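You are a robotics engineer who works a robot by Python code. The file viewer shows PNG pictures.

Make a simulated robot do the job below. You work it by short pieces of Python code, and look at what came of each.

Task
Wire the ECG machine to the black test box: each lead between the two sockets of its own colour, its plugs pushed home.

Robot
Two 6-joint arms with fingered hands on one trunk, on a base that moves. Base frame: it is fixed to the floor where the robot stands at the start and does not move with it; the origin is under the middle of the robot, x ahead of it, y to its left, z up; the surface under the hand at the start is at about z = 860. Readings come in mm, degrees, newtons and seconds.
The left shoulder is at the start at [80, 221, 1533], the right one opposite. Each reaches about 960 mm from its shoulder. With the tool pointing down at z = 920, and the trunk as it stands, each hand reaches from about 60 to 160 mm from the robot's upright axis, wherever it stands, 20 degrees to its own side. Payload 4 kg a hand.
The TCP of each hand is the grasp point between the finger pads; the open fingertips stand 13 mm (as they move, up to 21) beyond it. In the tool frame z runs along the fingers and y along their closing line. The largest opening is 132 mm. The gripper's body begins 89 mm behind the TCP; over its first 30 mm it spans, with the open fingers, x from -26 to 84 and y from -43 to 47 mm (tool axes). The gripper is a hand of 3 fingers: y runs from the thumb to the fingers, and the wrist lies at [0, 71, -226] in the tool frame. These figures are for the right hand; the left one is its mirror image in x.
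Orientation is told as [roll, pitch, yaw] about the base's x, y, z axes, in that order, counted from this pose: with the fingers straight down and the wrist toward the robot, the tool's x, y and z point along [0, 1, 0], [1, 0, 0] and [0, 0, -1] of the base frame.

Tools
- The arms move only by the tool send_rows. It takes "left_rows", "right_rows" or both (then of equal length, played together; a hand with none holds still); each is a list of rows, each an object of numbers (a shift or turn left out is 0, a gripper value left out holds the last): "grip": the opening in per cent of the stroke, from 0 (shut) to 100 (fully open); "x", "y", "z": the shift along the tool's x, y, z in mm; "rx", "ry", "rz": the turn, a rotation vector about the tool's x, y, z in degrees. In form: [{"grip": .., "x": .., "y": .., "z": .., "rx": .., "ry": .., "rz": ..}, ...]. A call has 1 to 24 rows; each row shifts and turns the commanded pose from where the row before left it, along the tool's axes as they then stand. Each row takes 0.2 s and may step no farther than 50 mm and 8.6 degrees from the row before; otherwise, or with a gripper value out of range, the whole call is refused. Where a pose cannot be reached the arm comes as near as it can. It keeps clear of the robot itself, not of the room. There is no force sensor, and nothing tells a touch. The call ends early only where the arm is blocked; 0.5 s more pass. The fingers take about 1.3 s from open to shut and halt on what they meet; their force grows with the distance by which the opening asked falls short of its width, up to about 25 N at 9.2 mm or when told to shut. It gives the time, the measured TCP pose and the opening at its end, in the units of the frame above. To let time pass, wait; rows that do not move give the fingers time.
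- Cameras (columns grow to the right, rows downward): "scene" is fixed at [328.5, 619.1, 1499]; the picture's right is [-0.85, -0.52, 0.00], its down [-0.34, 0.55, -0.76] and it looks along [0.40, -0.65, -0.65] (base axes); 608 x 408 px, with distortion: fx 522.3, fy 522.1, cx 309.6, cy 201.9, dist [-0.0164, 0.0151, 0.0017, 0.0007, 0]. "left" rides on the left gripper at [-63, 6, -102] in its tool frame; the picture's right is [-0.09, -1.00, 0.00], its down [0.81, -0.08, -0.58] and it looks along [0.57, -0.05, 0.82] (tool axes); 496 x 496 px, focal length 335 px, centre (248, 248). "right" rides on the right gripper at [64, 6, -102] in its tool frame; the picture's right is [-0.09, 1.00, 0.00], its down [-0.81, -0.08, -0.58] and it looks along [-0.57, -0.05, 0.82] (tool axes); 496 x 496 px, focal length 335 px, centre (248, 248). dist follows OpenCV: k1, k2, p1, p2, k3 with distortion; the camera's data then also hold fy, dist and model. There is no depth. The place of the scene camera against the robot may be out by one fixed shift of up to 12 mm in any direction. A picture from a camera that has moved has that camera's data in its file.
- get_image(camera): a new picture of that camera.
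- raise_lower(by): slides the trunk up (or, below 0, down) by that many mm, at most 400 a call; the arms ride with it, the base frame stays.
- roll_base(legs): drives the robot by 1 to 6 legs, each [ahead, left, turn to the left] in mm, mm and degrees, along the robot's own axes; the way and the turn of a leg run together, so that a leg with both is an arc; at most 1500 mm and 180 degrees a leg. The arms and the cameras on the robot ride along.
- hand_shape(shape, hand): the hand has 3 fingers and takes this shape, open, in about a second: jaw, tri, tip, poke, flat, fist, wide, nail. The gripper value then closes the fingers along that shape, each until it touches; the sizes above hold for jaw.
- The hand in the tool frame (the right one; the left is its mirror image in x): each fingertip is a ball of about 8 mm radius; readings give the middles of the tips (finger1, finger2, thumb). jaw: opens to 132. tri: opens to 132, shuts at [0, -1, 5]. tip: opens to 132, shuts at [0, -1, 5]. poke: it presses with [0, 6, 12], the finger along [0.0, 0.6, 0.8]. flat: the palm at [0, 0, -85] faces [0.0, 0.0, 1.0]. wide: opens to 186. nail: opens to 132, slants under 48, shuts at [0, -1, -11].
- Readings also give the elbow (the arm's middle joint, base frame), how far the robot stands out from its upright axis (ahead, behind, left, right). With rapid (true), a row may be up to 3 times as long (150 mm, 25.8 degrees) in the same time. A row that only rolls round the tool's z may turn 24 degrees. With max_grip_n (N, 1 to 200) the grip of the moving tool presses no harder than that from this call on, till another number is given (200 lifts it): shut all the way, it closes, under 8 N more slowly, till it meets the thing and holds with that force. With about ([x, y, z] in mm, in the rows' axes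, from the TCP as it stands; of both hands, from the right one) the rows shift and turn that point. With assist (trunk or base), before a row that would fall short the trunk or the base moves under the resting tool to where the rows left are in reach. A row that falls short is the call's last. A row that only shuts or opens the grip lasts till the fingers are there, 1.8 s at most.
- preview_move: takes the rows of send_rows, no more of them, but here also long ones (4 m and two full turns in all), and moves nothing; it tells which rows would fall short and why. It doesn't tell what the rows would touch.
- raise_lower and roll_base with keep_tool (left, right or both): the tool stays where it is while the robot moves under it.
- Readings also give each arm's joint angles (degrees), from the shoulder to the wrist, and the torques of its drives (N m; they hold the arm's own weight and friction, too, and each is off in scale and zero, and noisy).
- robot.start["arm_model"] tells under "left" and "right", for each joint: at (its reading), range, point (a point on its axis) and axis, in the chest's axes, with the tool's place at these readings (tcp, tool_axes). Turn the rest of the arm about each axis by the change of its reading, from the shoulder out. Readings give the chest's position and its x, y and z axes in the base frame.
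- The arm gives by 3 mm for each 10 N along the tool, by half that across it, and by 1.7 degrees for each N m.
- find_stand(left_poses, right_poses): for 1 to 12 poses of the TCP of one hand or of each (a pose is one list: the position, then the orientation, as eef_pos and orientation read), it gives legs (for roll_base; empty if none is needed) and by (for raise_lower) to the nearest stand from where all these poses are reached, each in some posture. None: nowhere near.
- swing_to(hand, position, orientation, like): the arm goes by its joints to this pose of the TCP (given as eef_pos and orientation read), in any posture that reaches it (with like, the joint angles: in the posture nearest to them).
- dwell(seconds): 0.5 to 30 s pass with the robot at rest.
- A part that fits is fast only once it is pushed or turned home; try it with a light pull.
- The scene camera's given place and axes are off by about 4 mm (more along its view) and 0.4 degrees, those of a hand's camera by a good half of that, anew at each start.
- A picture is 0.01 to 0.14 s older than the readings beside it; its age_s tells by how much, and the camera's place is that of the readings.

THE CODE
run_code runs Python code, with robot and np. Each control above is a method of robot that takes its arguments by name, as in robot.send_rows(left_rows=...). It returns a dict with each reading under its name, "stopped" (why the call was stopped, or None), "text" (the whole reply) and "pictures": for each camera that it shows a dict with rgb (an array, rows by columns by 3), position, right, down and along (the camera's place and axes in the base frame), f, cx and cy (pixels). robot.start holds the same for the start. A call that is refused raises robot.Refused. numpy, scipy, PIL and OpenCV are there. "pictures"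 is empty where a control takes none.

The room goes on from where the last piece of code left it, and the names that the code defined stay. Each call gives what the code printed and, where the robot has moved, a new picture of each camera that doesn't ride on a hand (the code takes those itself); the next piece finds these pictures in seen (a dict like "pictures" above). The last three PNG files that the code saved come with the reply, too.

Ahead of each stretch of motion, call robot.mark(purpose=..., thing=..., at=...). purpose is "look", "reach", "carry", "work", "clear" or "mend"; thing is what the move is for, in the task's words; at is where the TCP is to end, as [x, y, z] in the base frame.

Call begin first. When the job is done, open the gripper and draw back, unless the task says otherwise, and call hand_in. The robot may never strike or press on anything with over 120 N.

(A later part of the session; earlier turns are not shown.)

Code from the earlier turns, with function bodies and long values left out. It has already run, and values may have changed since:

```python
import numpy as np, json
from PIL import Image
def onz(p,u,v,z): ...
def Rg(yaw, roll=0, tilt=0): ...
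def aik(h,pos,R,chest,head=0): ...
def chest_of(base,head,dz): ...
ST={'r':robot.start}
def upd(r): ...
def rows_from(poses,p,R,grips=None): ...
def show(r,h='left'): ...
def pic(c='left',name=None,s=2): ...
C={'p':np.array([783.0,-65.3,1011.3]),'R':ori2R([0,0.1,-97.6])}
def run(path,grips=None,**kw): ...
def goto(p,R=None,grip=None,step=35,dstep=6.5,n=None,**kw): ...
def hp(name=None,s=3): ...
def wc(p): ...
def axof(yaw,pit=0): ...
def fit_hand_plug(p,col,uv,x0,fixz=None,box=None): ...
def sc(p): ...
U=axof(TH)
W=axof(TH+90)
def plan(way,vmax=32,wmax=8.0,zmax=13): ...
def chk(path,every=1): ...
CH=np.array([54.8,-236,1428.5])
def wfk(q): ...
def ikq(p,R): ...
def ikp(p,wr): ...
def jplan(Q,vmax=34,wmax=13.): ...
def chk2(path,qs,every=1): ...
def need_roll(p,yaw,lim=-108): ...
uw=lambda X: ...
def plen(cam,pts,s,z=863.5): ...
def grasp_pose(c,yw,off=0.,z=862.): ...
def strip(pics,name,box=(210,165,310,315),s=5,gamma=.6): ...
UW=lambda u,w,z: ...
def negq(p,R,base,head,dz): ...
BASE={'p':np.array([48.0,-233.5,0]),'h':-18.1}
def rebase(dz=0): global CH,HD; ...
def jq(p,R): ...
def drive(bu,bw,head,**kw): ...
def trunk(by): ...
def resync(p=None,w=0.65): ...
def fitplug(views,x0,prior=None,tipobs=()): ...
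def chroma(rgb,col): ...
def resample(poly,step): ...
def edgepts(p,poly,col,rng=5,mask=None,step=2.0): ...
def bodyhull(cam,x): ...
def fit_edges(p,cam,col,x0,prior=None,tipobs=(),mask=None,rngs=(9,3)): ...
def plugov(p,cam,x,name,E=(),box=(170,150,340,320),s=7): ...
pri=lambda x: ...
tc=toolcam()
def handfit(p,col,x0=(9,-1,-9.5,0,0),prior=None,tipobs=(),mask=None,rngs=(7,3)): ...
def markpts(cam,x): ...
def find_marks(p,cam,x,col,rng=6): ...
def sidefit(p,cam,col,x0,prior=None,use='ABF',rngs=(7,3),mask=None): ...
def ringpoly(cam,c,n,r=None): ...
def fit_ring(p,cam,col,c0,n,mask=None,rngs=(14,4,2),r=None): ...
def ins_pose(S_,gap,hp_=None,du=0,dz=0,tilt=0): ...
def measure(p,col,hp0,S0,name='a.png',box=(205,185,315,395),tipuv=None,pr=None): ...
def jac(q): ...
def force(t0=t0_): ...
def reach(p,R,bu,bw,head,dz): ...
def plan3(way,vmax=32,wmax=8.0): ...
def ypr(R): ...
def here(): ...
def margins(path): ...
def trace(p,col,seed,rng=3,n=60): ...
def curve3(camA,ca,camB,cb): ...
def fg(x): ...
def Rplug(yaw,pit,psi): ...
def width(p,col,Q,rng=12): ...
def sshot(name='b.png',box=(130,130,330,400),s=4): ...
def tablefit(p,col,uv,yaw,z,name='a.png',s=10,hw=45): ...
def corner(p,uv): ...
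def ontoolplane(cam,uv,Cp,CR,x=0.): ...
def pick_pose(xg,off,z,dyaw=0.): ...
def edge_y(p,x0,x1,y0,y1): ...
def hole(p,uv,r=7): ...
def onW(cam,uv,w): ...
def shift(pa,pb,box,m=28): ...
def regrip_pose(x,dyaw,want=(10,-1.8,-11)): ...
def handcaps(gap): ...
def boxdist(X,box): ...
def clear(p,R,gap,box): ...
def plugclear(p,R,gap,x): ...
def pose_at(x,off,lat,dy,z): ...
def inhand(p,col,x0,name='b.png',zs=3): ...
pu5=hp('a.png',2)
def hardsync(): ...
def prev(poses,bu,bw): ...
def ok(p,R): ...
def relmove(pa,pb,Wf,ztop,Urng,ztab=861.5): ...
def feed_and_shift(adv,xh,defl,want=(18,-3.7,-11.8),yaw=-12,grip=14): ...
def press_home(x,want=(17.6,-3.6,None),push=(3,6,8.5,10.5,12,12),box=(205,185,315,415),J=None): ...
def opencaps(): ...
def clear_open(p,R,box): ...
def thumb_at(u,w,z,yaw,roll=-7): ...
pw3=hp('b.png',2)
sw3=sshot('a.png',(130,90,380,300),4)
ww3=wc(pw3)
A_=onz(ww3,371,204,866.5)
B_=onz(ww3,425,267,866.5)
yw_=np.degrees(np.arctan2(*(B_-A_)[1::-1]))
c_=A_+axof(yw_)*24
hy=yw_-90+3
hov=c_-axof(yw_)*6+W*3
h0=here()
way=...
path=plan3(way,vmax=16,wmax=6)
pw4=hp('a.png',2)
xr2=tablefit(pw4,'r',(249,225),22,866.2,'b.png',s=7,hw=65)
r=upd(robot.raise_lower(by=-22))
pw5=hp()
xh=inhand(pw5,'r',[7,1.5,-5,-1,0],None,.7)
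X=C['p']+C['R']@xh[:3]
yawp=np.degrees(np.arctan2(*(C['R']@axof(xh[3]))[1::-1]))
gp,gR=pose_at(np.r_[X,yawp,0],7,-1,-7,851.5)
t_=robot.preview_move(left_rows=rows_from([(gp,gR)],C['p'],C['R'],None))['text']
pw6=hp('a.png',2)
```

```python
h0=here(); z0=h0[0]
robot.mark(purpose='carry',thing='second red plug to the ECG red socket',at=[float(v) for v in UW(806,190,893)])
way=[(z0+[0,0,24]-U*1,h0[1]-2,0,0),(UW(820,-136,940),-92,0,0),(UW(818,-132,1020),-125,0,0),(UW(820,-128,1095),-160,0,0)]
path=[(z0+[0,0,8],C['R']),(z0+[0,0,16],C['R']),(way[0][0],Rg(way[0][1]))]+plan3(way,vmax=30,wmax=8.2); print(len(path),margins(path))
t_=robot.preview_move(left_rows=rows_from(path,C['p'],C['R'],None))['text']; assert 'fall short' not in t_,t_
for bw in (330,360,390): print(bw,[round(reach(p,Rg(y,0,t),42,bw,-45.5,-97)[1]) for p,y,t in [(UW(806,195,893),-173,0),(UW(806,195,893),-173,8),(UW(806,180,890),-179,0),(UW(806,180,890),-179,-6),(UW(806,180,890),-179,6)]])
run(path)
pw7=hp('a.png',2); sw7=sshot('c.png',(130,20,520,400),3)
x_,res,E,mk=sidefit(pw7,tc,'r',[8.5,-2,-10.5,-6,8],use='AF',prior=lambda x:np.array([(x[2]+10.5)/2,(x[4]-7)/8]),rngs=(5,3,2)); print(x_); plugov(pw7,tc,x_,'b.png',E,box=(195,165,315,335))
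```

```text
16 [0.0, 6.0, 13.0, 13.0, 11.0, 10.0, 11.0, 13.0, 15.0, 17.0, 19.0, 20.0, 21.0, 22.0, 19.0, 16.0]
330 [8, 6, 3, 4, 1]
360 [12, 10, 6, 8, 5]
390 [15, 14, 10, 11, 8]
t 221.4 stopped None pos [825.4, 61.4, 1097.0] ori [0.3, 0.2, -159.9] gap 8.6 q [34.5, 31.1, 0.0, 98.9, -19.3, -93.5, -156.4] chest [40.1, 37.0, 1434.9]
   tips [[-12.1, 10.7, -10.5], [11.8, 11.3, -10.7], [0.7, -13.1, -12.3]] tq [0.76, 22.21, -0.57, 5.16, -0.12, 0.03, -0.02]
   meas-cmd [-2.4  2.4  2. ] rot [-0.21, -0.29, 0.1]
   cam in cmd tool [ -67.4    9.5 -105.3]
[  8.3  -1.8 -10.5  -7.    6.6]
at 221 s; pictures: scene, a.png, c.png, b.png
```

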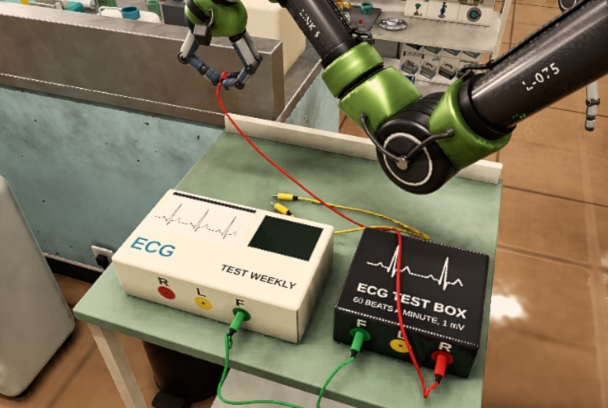

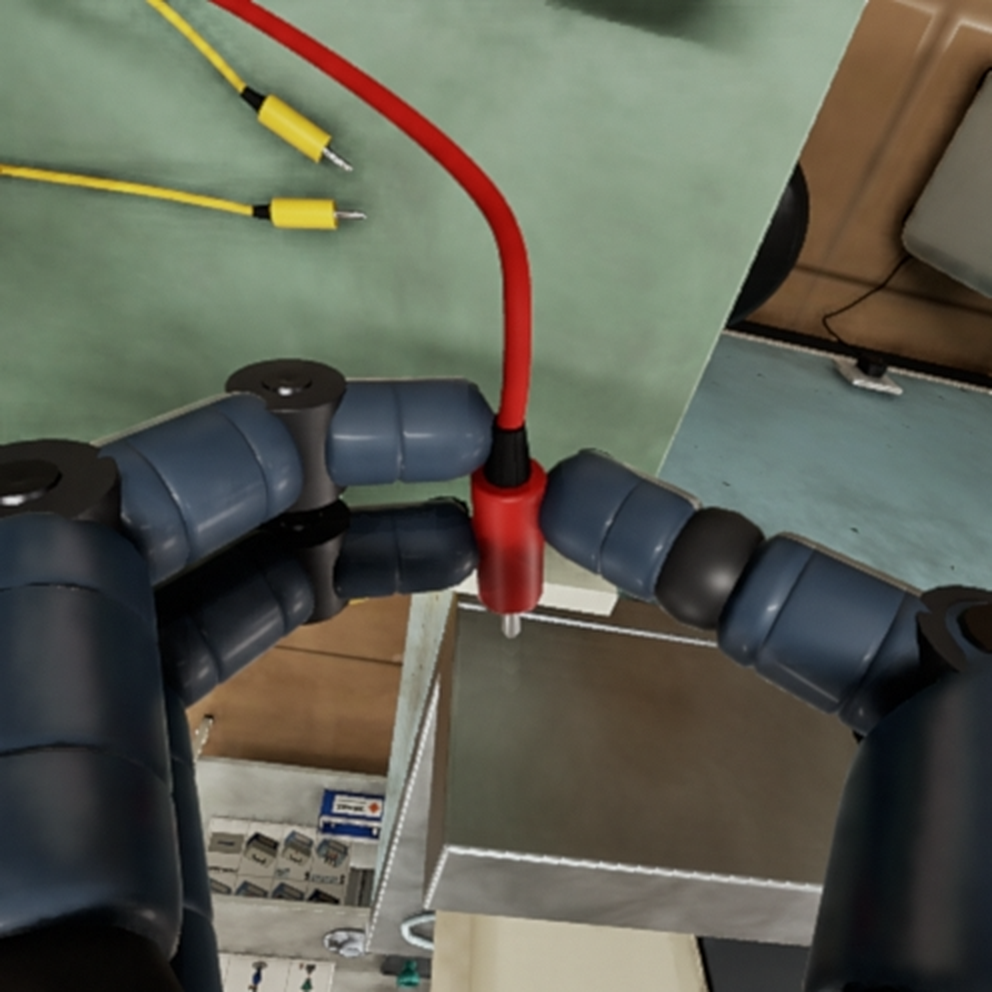

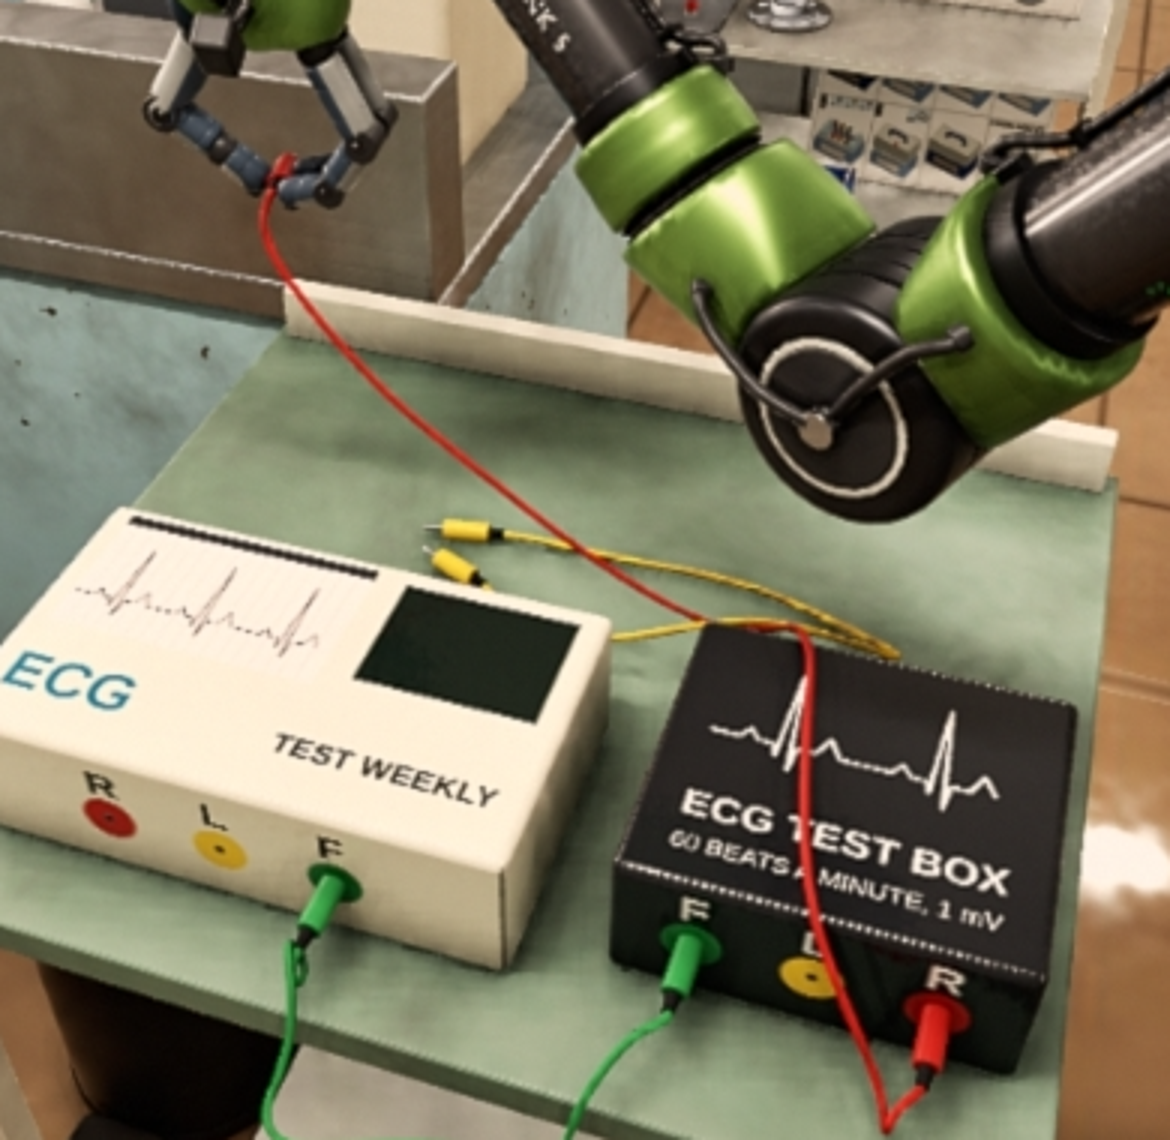

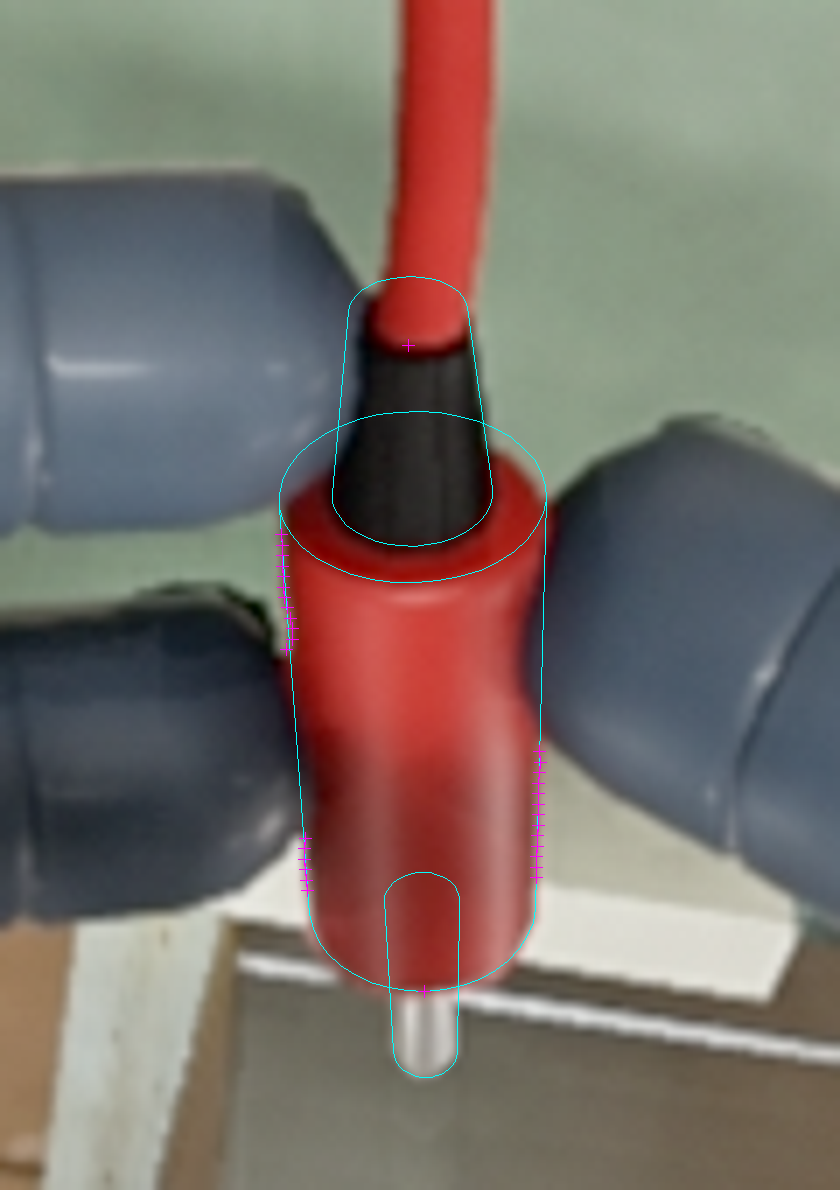

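```python
qs_=[robot.get_image(camera='scene')['pictures']['scene']['rgb'] for _ in range(3)]
sa=np.mean(qs_,0).astype(np.uint8)
Image.fromarray(sa).crop((320,195,440,260)).resize((1560,845),Image.LANCZOS).save('a.png')
Image.fromarray(pu5['rgb']).crop((250,195,496,275)).resize((1476,480),Image.LANCZOS).save('b.png')
o=Image.new('RGB',(1500,1100))
o.paste(Image.fromarray(robot.start['pictures']['scene']['rgb']).crop((260,180,460,255)).resize((1500,562),Image.LANCZOS),(0,0))
o.paste(Image.fromarray(sw3['rgb']).crop((260,183,460,255)).resize((1500,540),Image.LANCZOS),(0,562)); o.save('c.png')
```

```text
at 221 s; pictures: a.png, b.png, c.png
```

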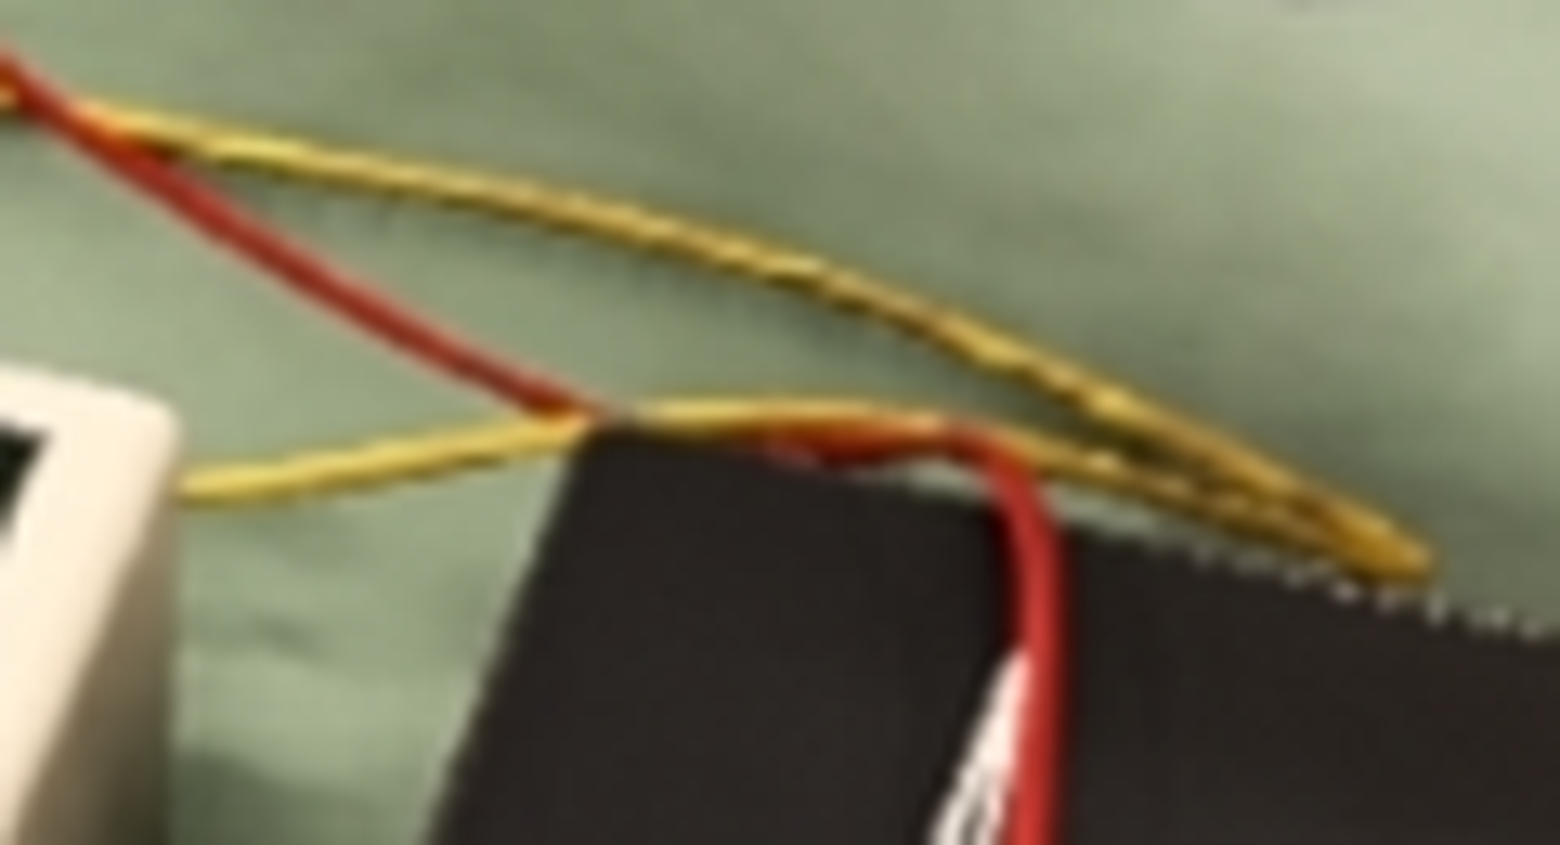

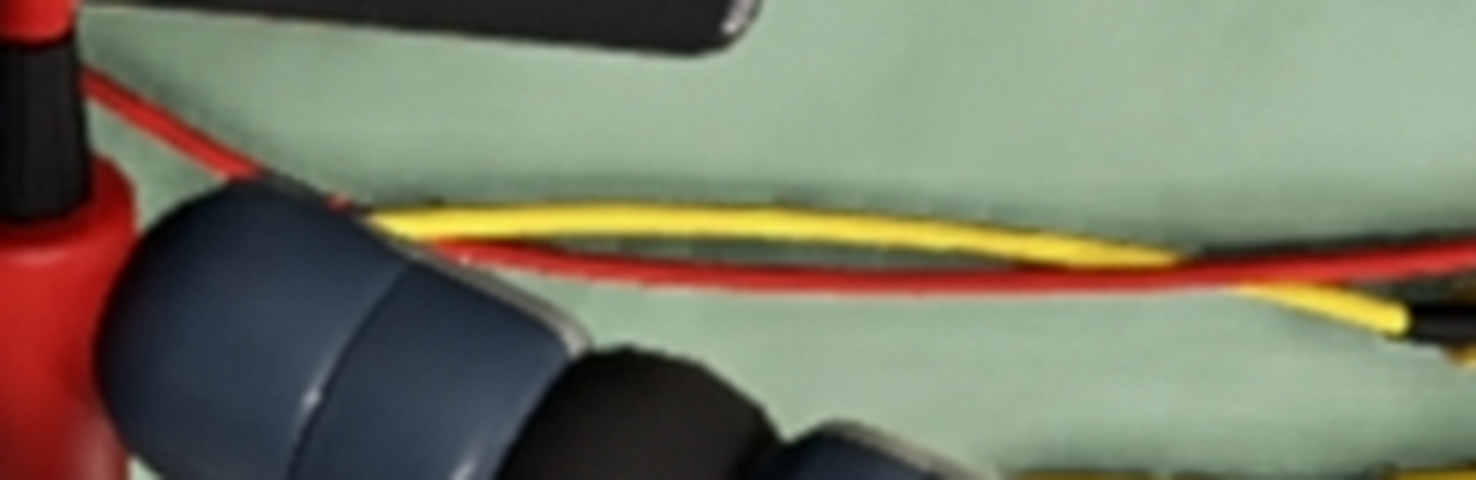

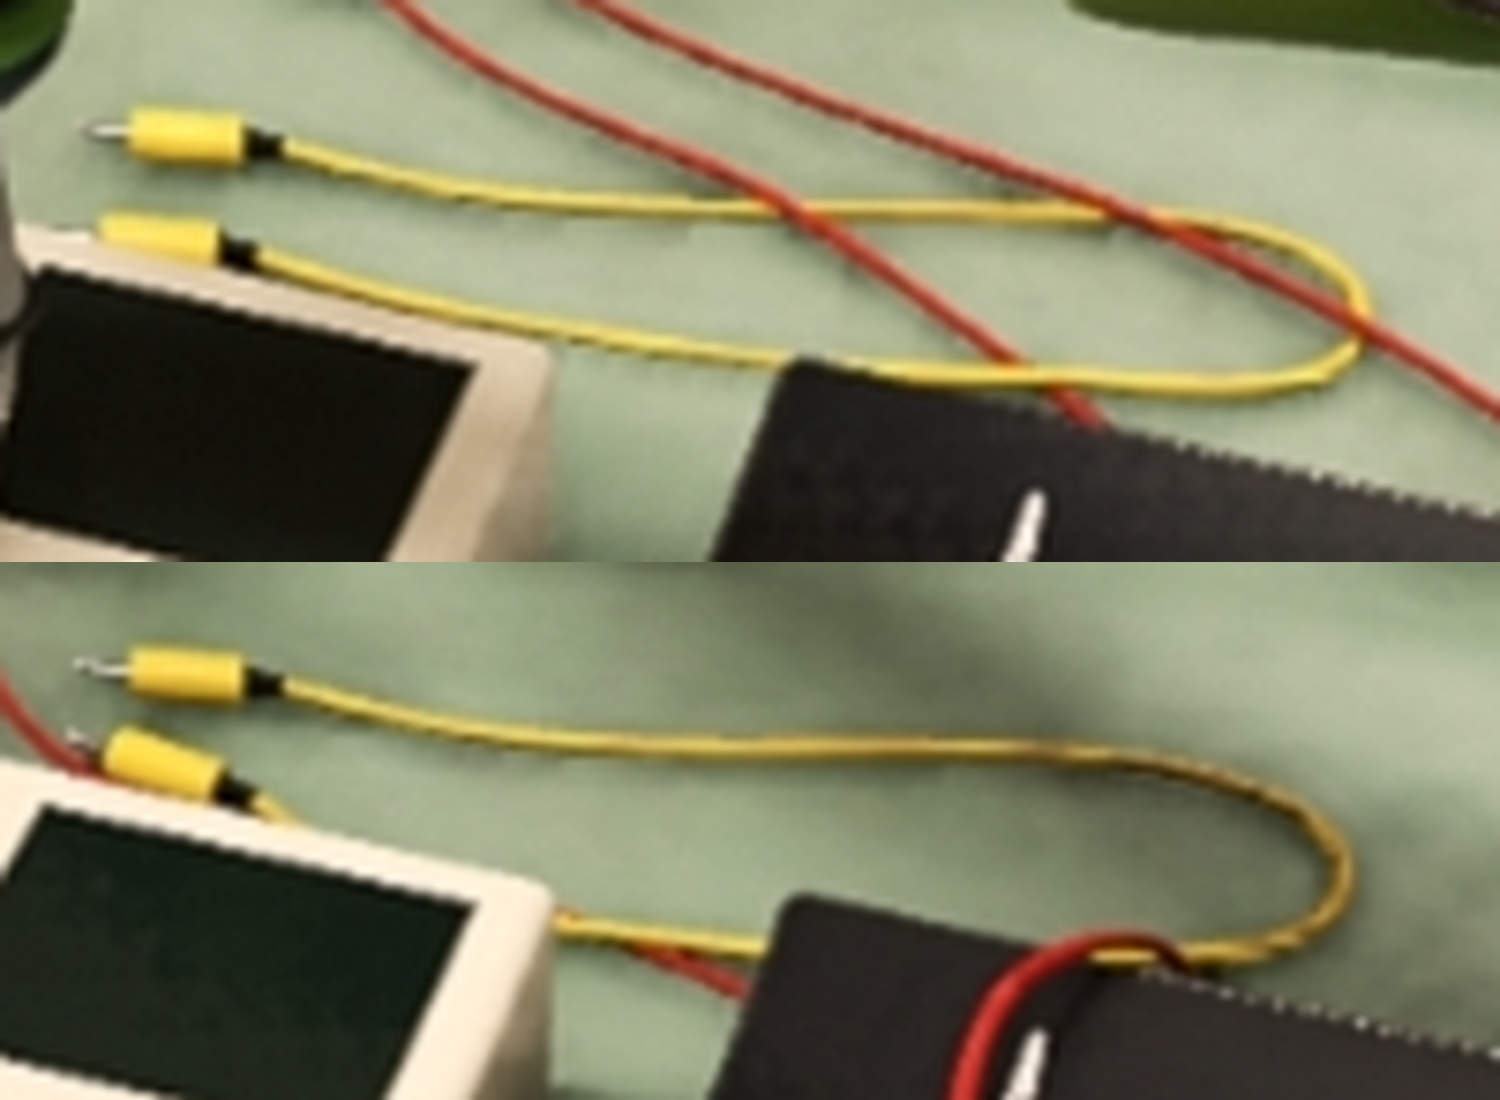

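```python
import inspect
q=sshot('b.png',box=(60,90,400,408),s=3)
p=hp('a.png',2)
print(ST['r']['text'])
```

```text
cam in cmd tool [ -67.4    9.5 -105.3]
t: 221.4
left_eef_pos: [825.4, 61.4, 1097.0]
left_orientation: [0.3, 0.2, -159.9]
left_finger_gap: 8.6
left_shape: nail
left_fingertips: [[-12.1, 10.7, -10.5], [11.8, 11.3, -10.7], [0.7, -13.1, -12.3]]
left_joint angles: [34.5, 31.1, 0.0, 98.9, -19.3, -93.5, -156.4]
left_joint torques: [0.76, 22.21, -0.57, 5.16, -0.12, 0.03, -0.02]
left_elbow: [472.4, 94.4, 1134.2]
right_eef_pos: [361.0, -561.4, 888.7]
right_orientation: [-0.1, 0.2, -45.4]
right_finger_gap: 131.7
right_shape: jaw
right_fingertips: [[11.8, 74.0, 5.2], [-12.9, 74.2, 5.3], [0.4, -75.1, 4.5]]
right_joint angles: [-2.7, 52.8, 0.0, 22.7, 1.9, -115.5, 2.9]
right_joint torques: [0.76, 21.54, 1.42, 6.64, 0.16, -0.48, -0.07]
right_elbow: [174.3, -394.3, 1238.9]
left joints allow a turn about the tool's z of: [10.0, -50.0]
trunk travel left (down, up): [-688.0, 152.0]
robot x, y, heading: [37.4, 40.3, -45.3]
stands out: [783.0, 290.0, 647.0, 294.0]
chest position: [40.1, 37.0, 1434.9]
chest axes: [[0.7023, -0.7119, -0.0034], [0.7119, 0.7023, -0.001], [0.0031, -0.0017, 1.0]]
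at 221 s; pictures: b.png, a.png
```

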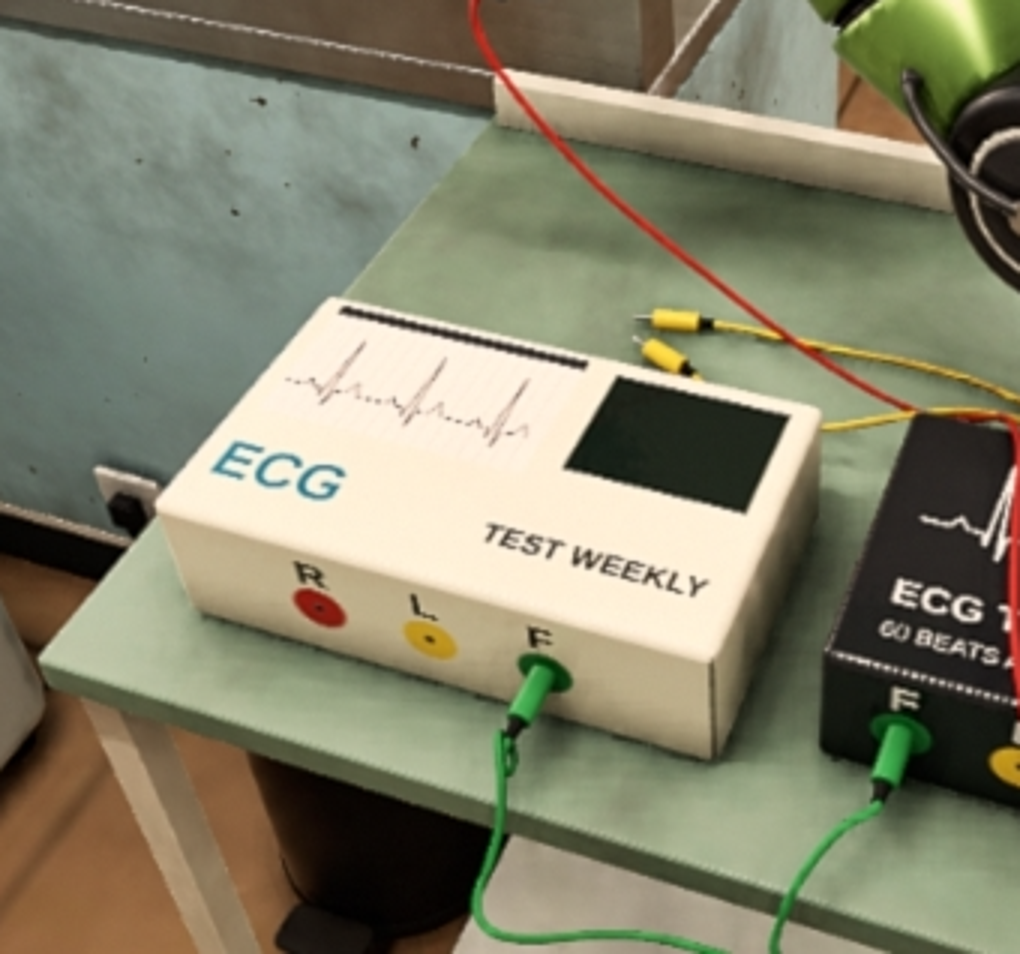

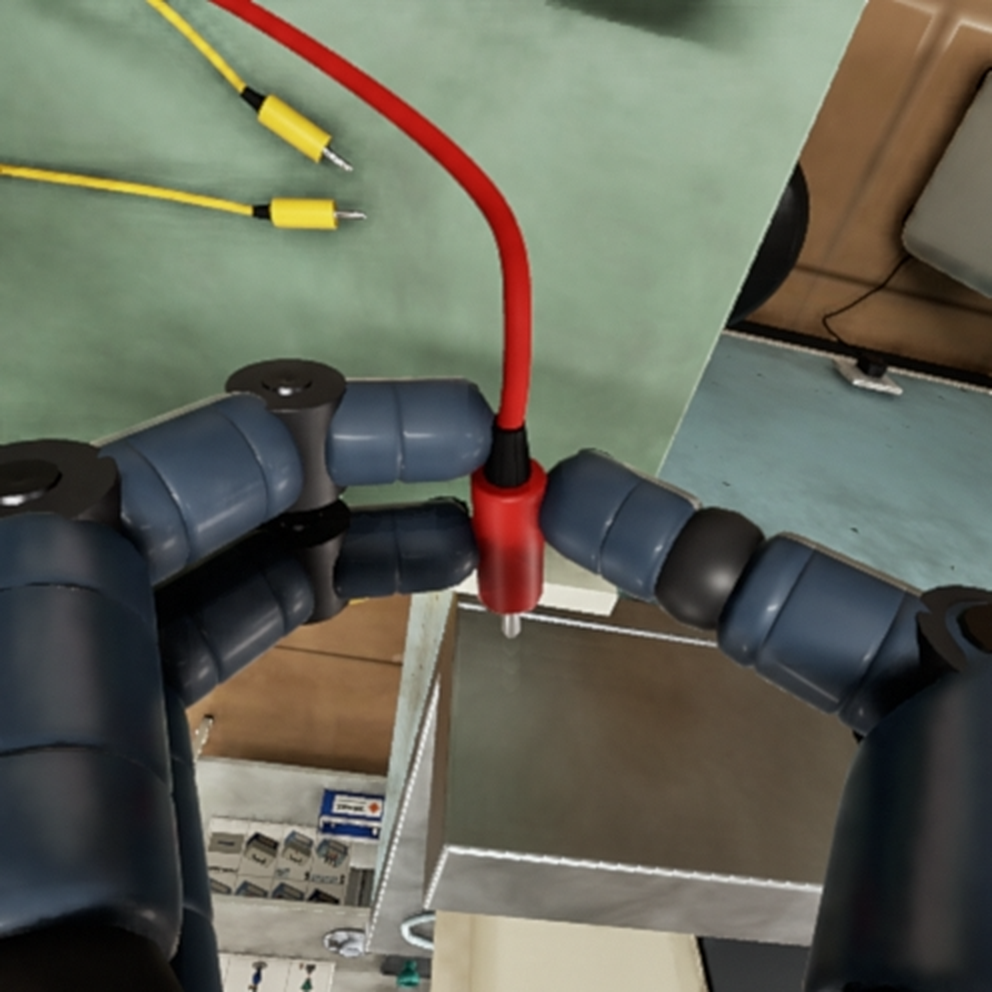

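```python
q=sshot('a.png',box=(0,0,608,408),s=2)
q=sshot('b.png',box=(300,170,520,400),s=5)
pr=pic('right','c.png',2)
```

```text
at 221 s; pictures: a.png, b.png, c.png
```

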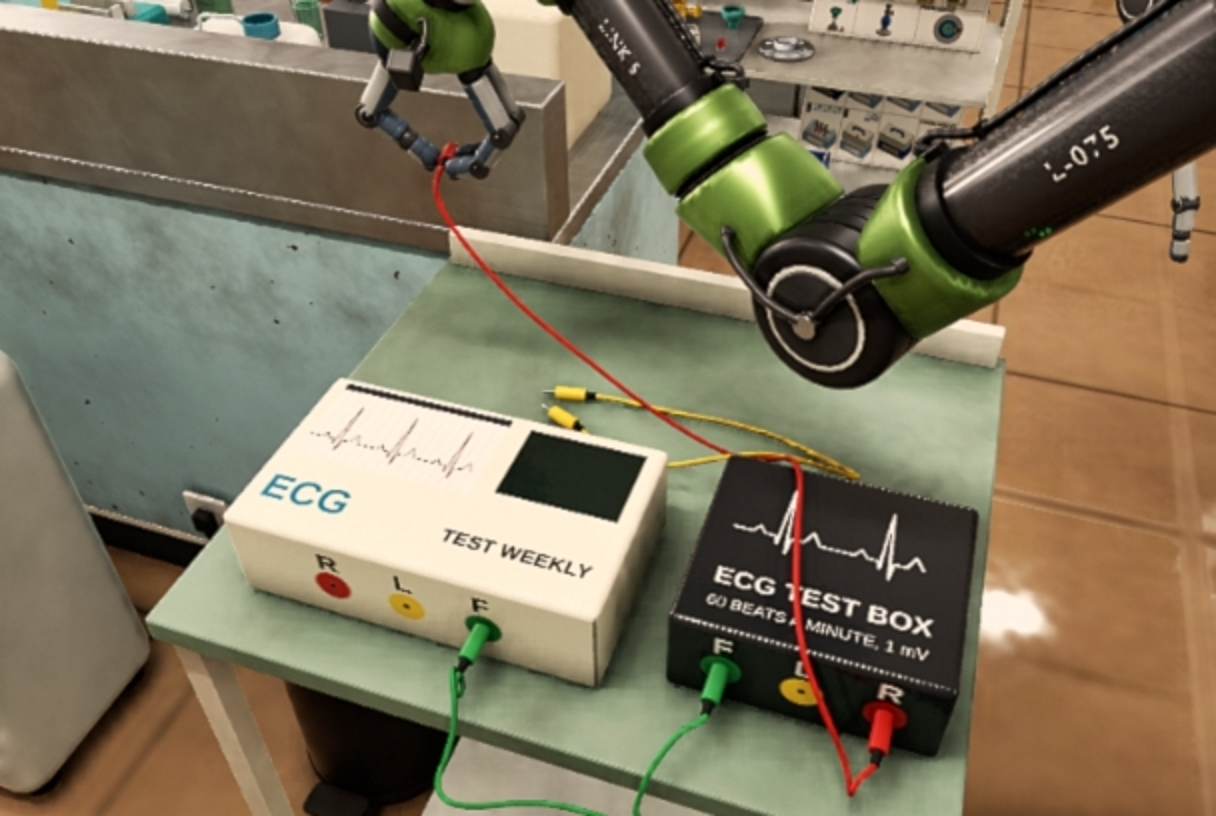

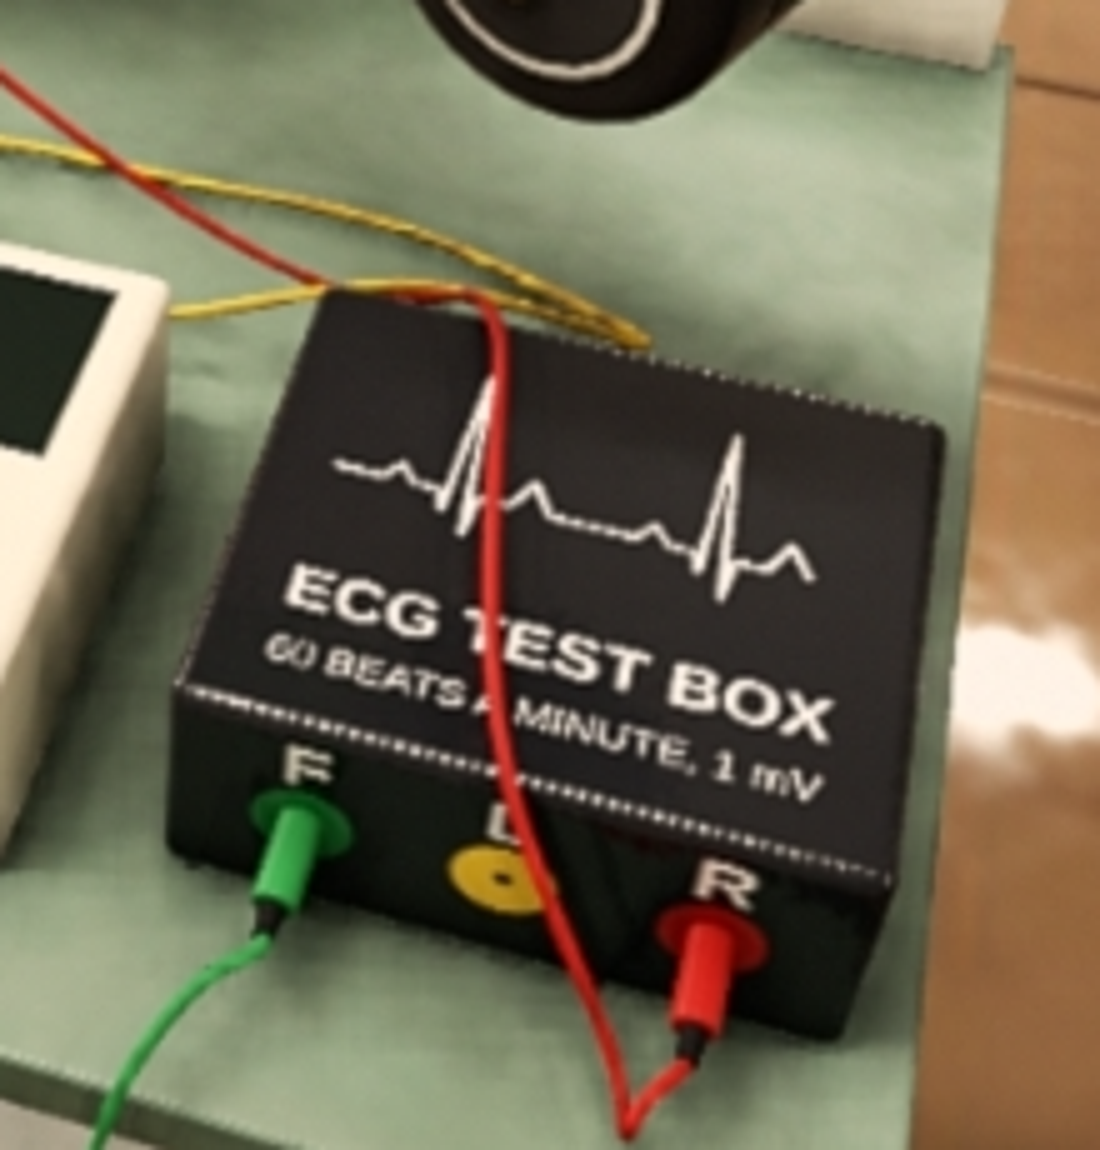

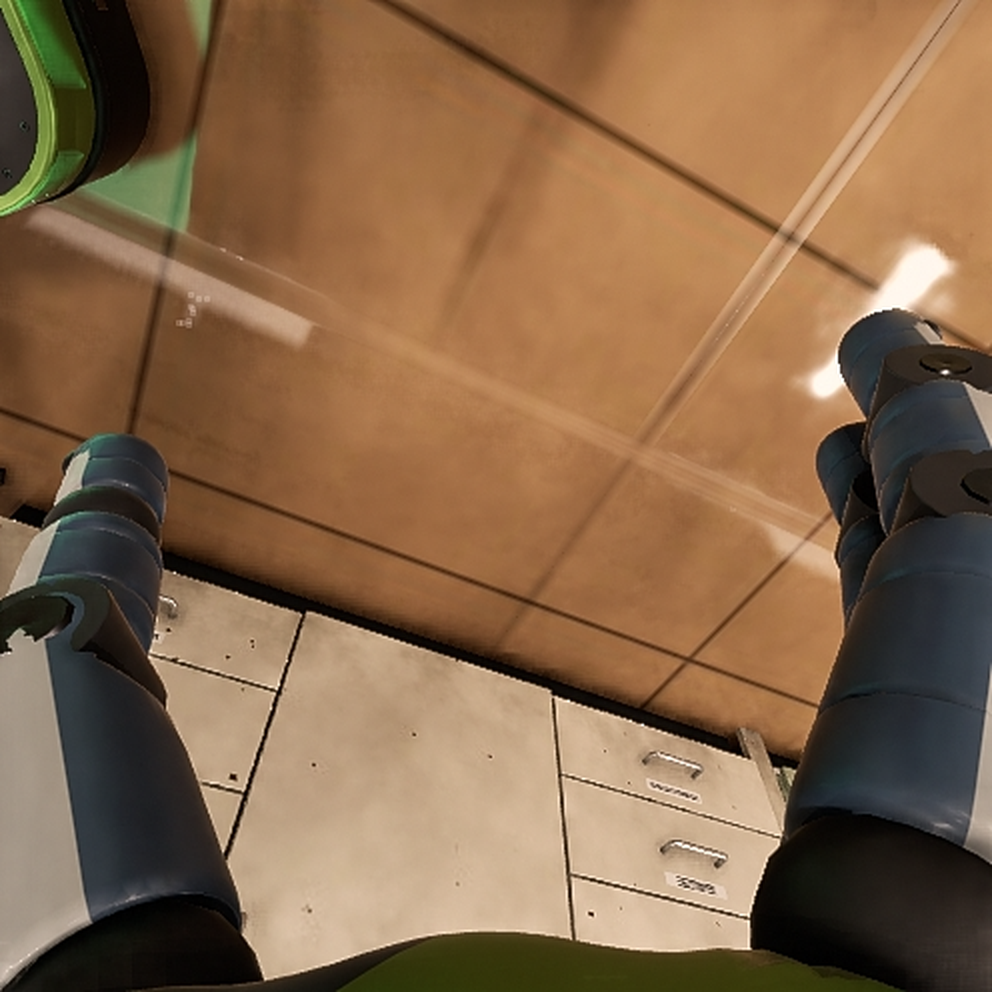

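```python
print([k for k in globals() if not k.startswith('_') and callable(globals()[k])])
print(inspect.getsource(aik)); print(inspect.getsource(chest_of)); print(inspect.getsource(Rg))
for k in ['S','HP','SG','S_','eR','eL','eF','tL','tR','tF','TH','MOUNT','CH','HD']:
    if k in globals(): print(k,globals()[k])
HP=np.array(x_); Sx=UW(806,141.4,902.5)
for bw in (330,350,370,390):
  for dz in (-97,-75,-50,-120):
    out=[]
    for (pp,RR) in [ins_pose(Sx,14,HP,tilt=6),ins_pose(Sx,-9,HP,tilt=6),(ins_pose(Sx,-14,HP,tilt=6)[0]+W*10,Rg(-179))]:
        out.append(round(reach(pp,RR,42,bw,-45.5,dz)[1]))
    print(bw,dz,out)
print(uw(ins_pose(Sx,14,HP,tilt=6)[0]),ins_pose(Sx,14,HP,tilt=6)[0][2])
```

```text
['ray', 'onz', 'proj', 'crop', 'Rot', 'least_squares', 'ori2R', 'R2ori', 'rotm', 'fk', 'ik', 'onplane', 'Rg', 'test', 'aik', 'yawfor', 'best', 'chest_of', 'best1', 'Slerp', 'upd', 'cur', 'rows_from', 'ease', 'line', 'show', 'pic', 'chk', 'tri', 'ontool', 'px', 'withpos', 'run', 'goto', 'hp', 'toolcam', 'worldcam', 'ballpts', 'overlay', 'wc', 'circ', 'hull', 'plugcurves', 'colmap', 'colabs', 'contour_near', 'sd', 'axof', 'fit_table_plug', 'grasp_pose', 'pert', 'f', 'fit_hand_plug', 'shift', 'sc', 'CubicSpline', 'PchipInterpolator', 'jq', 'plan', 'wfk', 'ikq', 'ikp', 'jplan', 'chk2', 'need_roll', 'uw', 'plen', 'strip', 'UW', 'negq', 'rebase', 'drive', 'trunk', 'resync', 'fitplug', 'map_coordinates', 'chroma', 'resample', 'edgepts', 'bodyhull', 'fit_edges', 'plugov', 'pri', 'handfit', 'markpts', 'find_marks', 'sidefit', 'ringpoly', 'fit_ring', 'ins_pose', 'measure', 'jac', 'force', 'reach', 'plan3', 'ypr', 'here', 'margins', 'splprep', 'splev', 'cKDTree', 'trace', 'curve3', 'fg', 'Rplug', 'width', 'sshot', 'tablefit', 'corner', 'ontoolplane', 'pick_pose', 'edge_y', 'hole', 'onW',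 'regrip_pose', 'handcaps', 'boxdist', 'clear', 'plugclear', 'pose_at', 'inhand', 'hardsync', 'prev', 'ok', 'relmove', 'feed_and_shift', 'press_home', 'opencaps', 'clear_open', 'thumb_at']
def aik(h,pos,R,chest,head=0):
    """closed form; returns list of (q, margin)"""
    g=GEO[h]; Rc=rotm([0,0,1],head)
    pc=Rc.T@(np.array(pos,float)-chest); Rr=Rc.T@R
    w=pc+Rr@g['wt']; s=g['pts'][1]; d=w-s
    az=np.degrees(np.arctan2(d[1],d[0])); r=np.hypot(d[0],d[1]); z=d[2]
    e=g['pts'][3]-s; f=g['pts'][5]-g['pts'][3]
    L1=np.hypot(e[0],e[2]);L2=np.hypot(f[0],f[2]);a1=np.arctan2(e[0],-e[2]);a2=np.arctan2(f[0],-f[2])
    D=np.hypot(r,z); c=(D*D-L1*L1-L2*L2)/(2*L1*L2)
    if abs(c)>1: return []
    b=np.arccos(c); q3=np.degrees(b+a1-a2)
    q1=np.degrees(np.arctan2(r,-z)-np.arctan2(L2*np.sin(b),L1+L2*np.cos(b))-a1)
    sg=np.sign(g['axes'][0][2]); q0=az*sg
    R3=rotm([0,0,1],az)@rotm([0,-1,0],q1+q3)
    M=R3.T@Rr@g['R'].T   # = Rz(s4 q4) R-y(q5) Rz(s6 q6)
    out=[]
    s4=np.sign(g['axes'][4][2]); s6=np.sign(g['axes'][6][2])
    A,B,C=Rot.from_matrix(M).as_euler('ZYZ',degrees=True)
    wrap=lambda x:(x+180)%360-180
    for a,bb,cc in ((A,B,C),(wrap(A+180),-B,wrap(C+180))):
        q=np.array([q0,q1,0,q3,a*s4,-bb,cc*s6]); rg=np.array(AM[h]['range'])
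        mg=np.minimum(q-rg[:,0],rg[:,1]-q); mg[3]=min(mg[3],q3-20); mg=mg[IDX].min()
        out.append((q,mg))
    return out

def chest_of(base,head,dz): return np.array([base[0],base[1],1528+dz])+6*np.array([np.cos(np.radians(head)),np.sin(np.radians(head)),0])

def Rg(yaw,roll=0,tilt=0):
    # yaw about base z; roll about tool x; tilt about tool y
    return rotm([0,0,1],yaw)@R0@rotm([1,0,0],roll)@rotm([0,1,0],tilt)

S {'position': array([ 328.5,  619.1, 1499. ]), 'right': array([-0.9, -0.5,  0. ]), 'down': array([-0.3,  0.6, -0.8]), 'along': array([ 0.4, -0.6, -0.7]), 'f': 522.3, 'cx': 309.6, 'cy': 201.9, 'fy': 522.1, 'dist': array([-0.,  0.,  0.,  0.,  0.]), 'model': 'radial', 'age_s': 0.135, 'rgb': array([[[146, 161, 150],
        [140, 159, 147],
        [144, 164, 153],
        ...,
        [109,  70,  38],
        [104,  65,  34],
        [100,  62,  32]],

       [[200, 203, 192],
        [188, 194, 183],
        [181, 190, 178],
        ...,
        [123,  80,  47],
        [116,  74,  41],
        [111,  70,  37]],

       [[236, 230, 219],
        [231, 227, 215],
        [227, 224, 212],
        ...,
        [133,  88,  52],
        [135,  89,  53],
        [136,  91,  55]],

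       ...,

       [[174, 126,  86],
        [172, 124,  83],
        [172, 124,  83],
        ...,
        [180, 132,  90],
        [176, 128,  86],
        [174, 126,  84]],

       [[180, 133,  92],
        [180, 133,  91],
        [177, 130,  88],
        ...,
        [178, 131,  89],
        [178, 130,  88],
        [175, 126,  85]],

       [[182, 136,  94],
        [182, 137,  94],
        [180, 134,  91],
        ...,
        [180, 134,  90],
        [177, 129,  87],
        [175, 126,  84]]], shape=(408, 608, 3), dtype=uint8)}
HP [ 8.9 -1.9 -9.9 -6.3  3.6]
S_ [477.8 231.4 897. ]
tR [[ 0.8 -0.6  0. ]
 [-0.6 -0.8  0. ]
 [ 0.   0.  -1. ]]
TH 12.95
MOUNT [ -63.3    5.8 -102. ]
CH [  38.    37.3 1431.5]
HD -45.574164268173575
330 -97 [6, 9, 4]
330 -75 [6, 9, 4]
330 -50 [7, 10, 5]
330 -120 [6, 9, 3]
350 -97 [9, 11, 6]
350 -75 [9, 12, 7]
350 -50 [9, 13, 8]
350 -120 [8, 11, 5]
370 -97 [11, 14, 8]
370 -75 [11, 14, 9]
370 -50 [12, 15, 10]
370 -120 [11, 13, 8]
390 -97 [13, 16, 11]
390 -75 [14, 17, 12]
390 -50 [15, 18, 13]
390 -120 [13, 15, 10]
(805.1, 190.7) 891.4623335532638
at 221 s; pictures: none, as the robot has not moved
```

```python
SeR=UW(806,141.4,902.5); HP=np.array(x_)
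pI,RI=ins_pose(SeR,14,HP,tilt=6)
robot.mark(purpose='carry',thing='red lead plug to the ECG red socket',at=[float(v) for v in pI])
path=plan3([here(),(UW(806,-148,1000),-172,0,3)],vmax=32)
print(margins(path)); t_=robot.preview_move(left_rows=rows_from(path,C['p'],C['R'],None))['text']; print(t_)
assert 'fall short' not in t_
run(path); print(ST['r']['left_elbow'])
drive(42,380,BASE['h'])
p=hp('a.png',2); q=sshot('b.png',box=(100,130,520,408),s=3); print(uw(C['p']),C['p'][2])
```

```text
[16.0, 15.0, 13.0, 12.0, 11.0]
every row is in reach
left fingertips at the last pose, as now bent (base frame): [[804.0, 47.0, 1013.0], [807.0, 24.0, 1014.0], [829.0, 39.0, 1016.0]]
t 223.0 stopped None pos [815.6, 36.1, 1001.8] ori [3.3, 0.4, -172.2] gap 8.6 q [34.3, 22.4, 0.0, 95.2, -9.8, -78.1, -161.3] chest [40.0, 36.8, 1435.0]
   tips [[-12.1, 10.7, -10.5], [11.8, 11.3, -10.7], [0.7, -13.1, -12.3]] tq [0.58, 19.8, -0.76, 5.4, 0.01, 0.3, -0.05]
   meas-cmd [-3.1 -0.3  1.8] rot [-0.24, -0.44, -0.2]
[423.4, 100.4, 1102.7]
t 226.0 stopped None pos [740.4, 373.5, 1000.7] ori [3.3, 0.5, -172.1] gap 8.6 q [34.4, 22.5, 0.0, 95.2, -9.8, -78.1, -161.3] chest [-36.1, 373.2, 1434.6]
   tips [[-12.1, 10.7, -10.5], [11.8, 11.3, -10.7], [0.7, -13.1, -12.3]] tq [0.17, 19.3, -1.07, 4.84, -0.03, -0.01, -0.16]
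   base [-42.6, 372.5, -45.3] (42.0, 372.6)
rebase [[ 2.8 -5.5  0. ]
 [-0.6  1.   0. ]
 [-1.1  2.3  1.3]
 [-1.1  2.3  1.3]] 0.05397895254671518
   cam in cmd tool [ -65.7    6.6 -103.4]
(804.6, 198.0) 1000.0
at 226 s; pictures: scene, a.png, b.png
```

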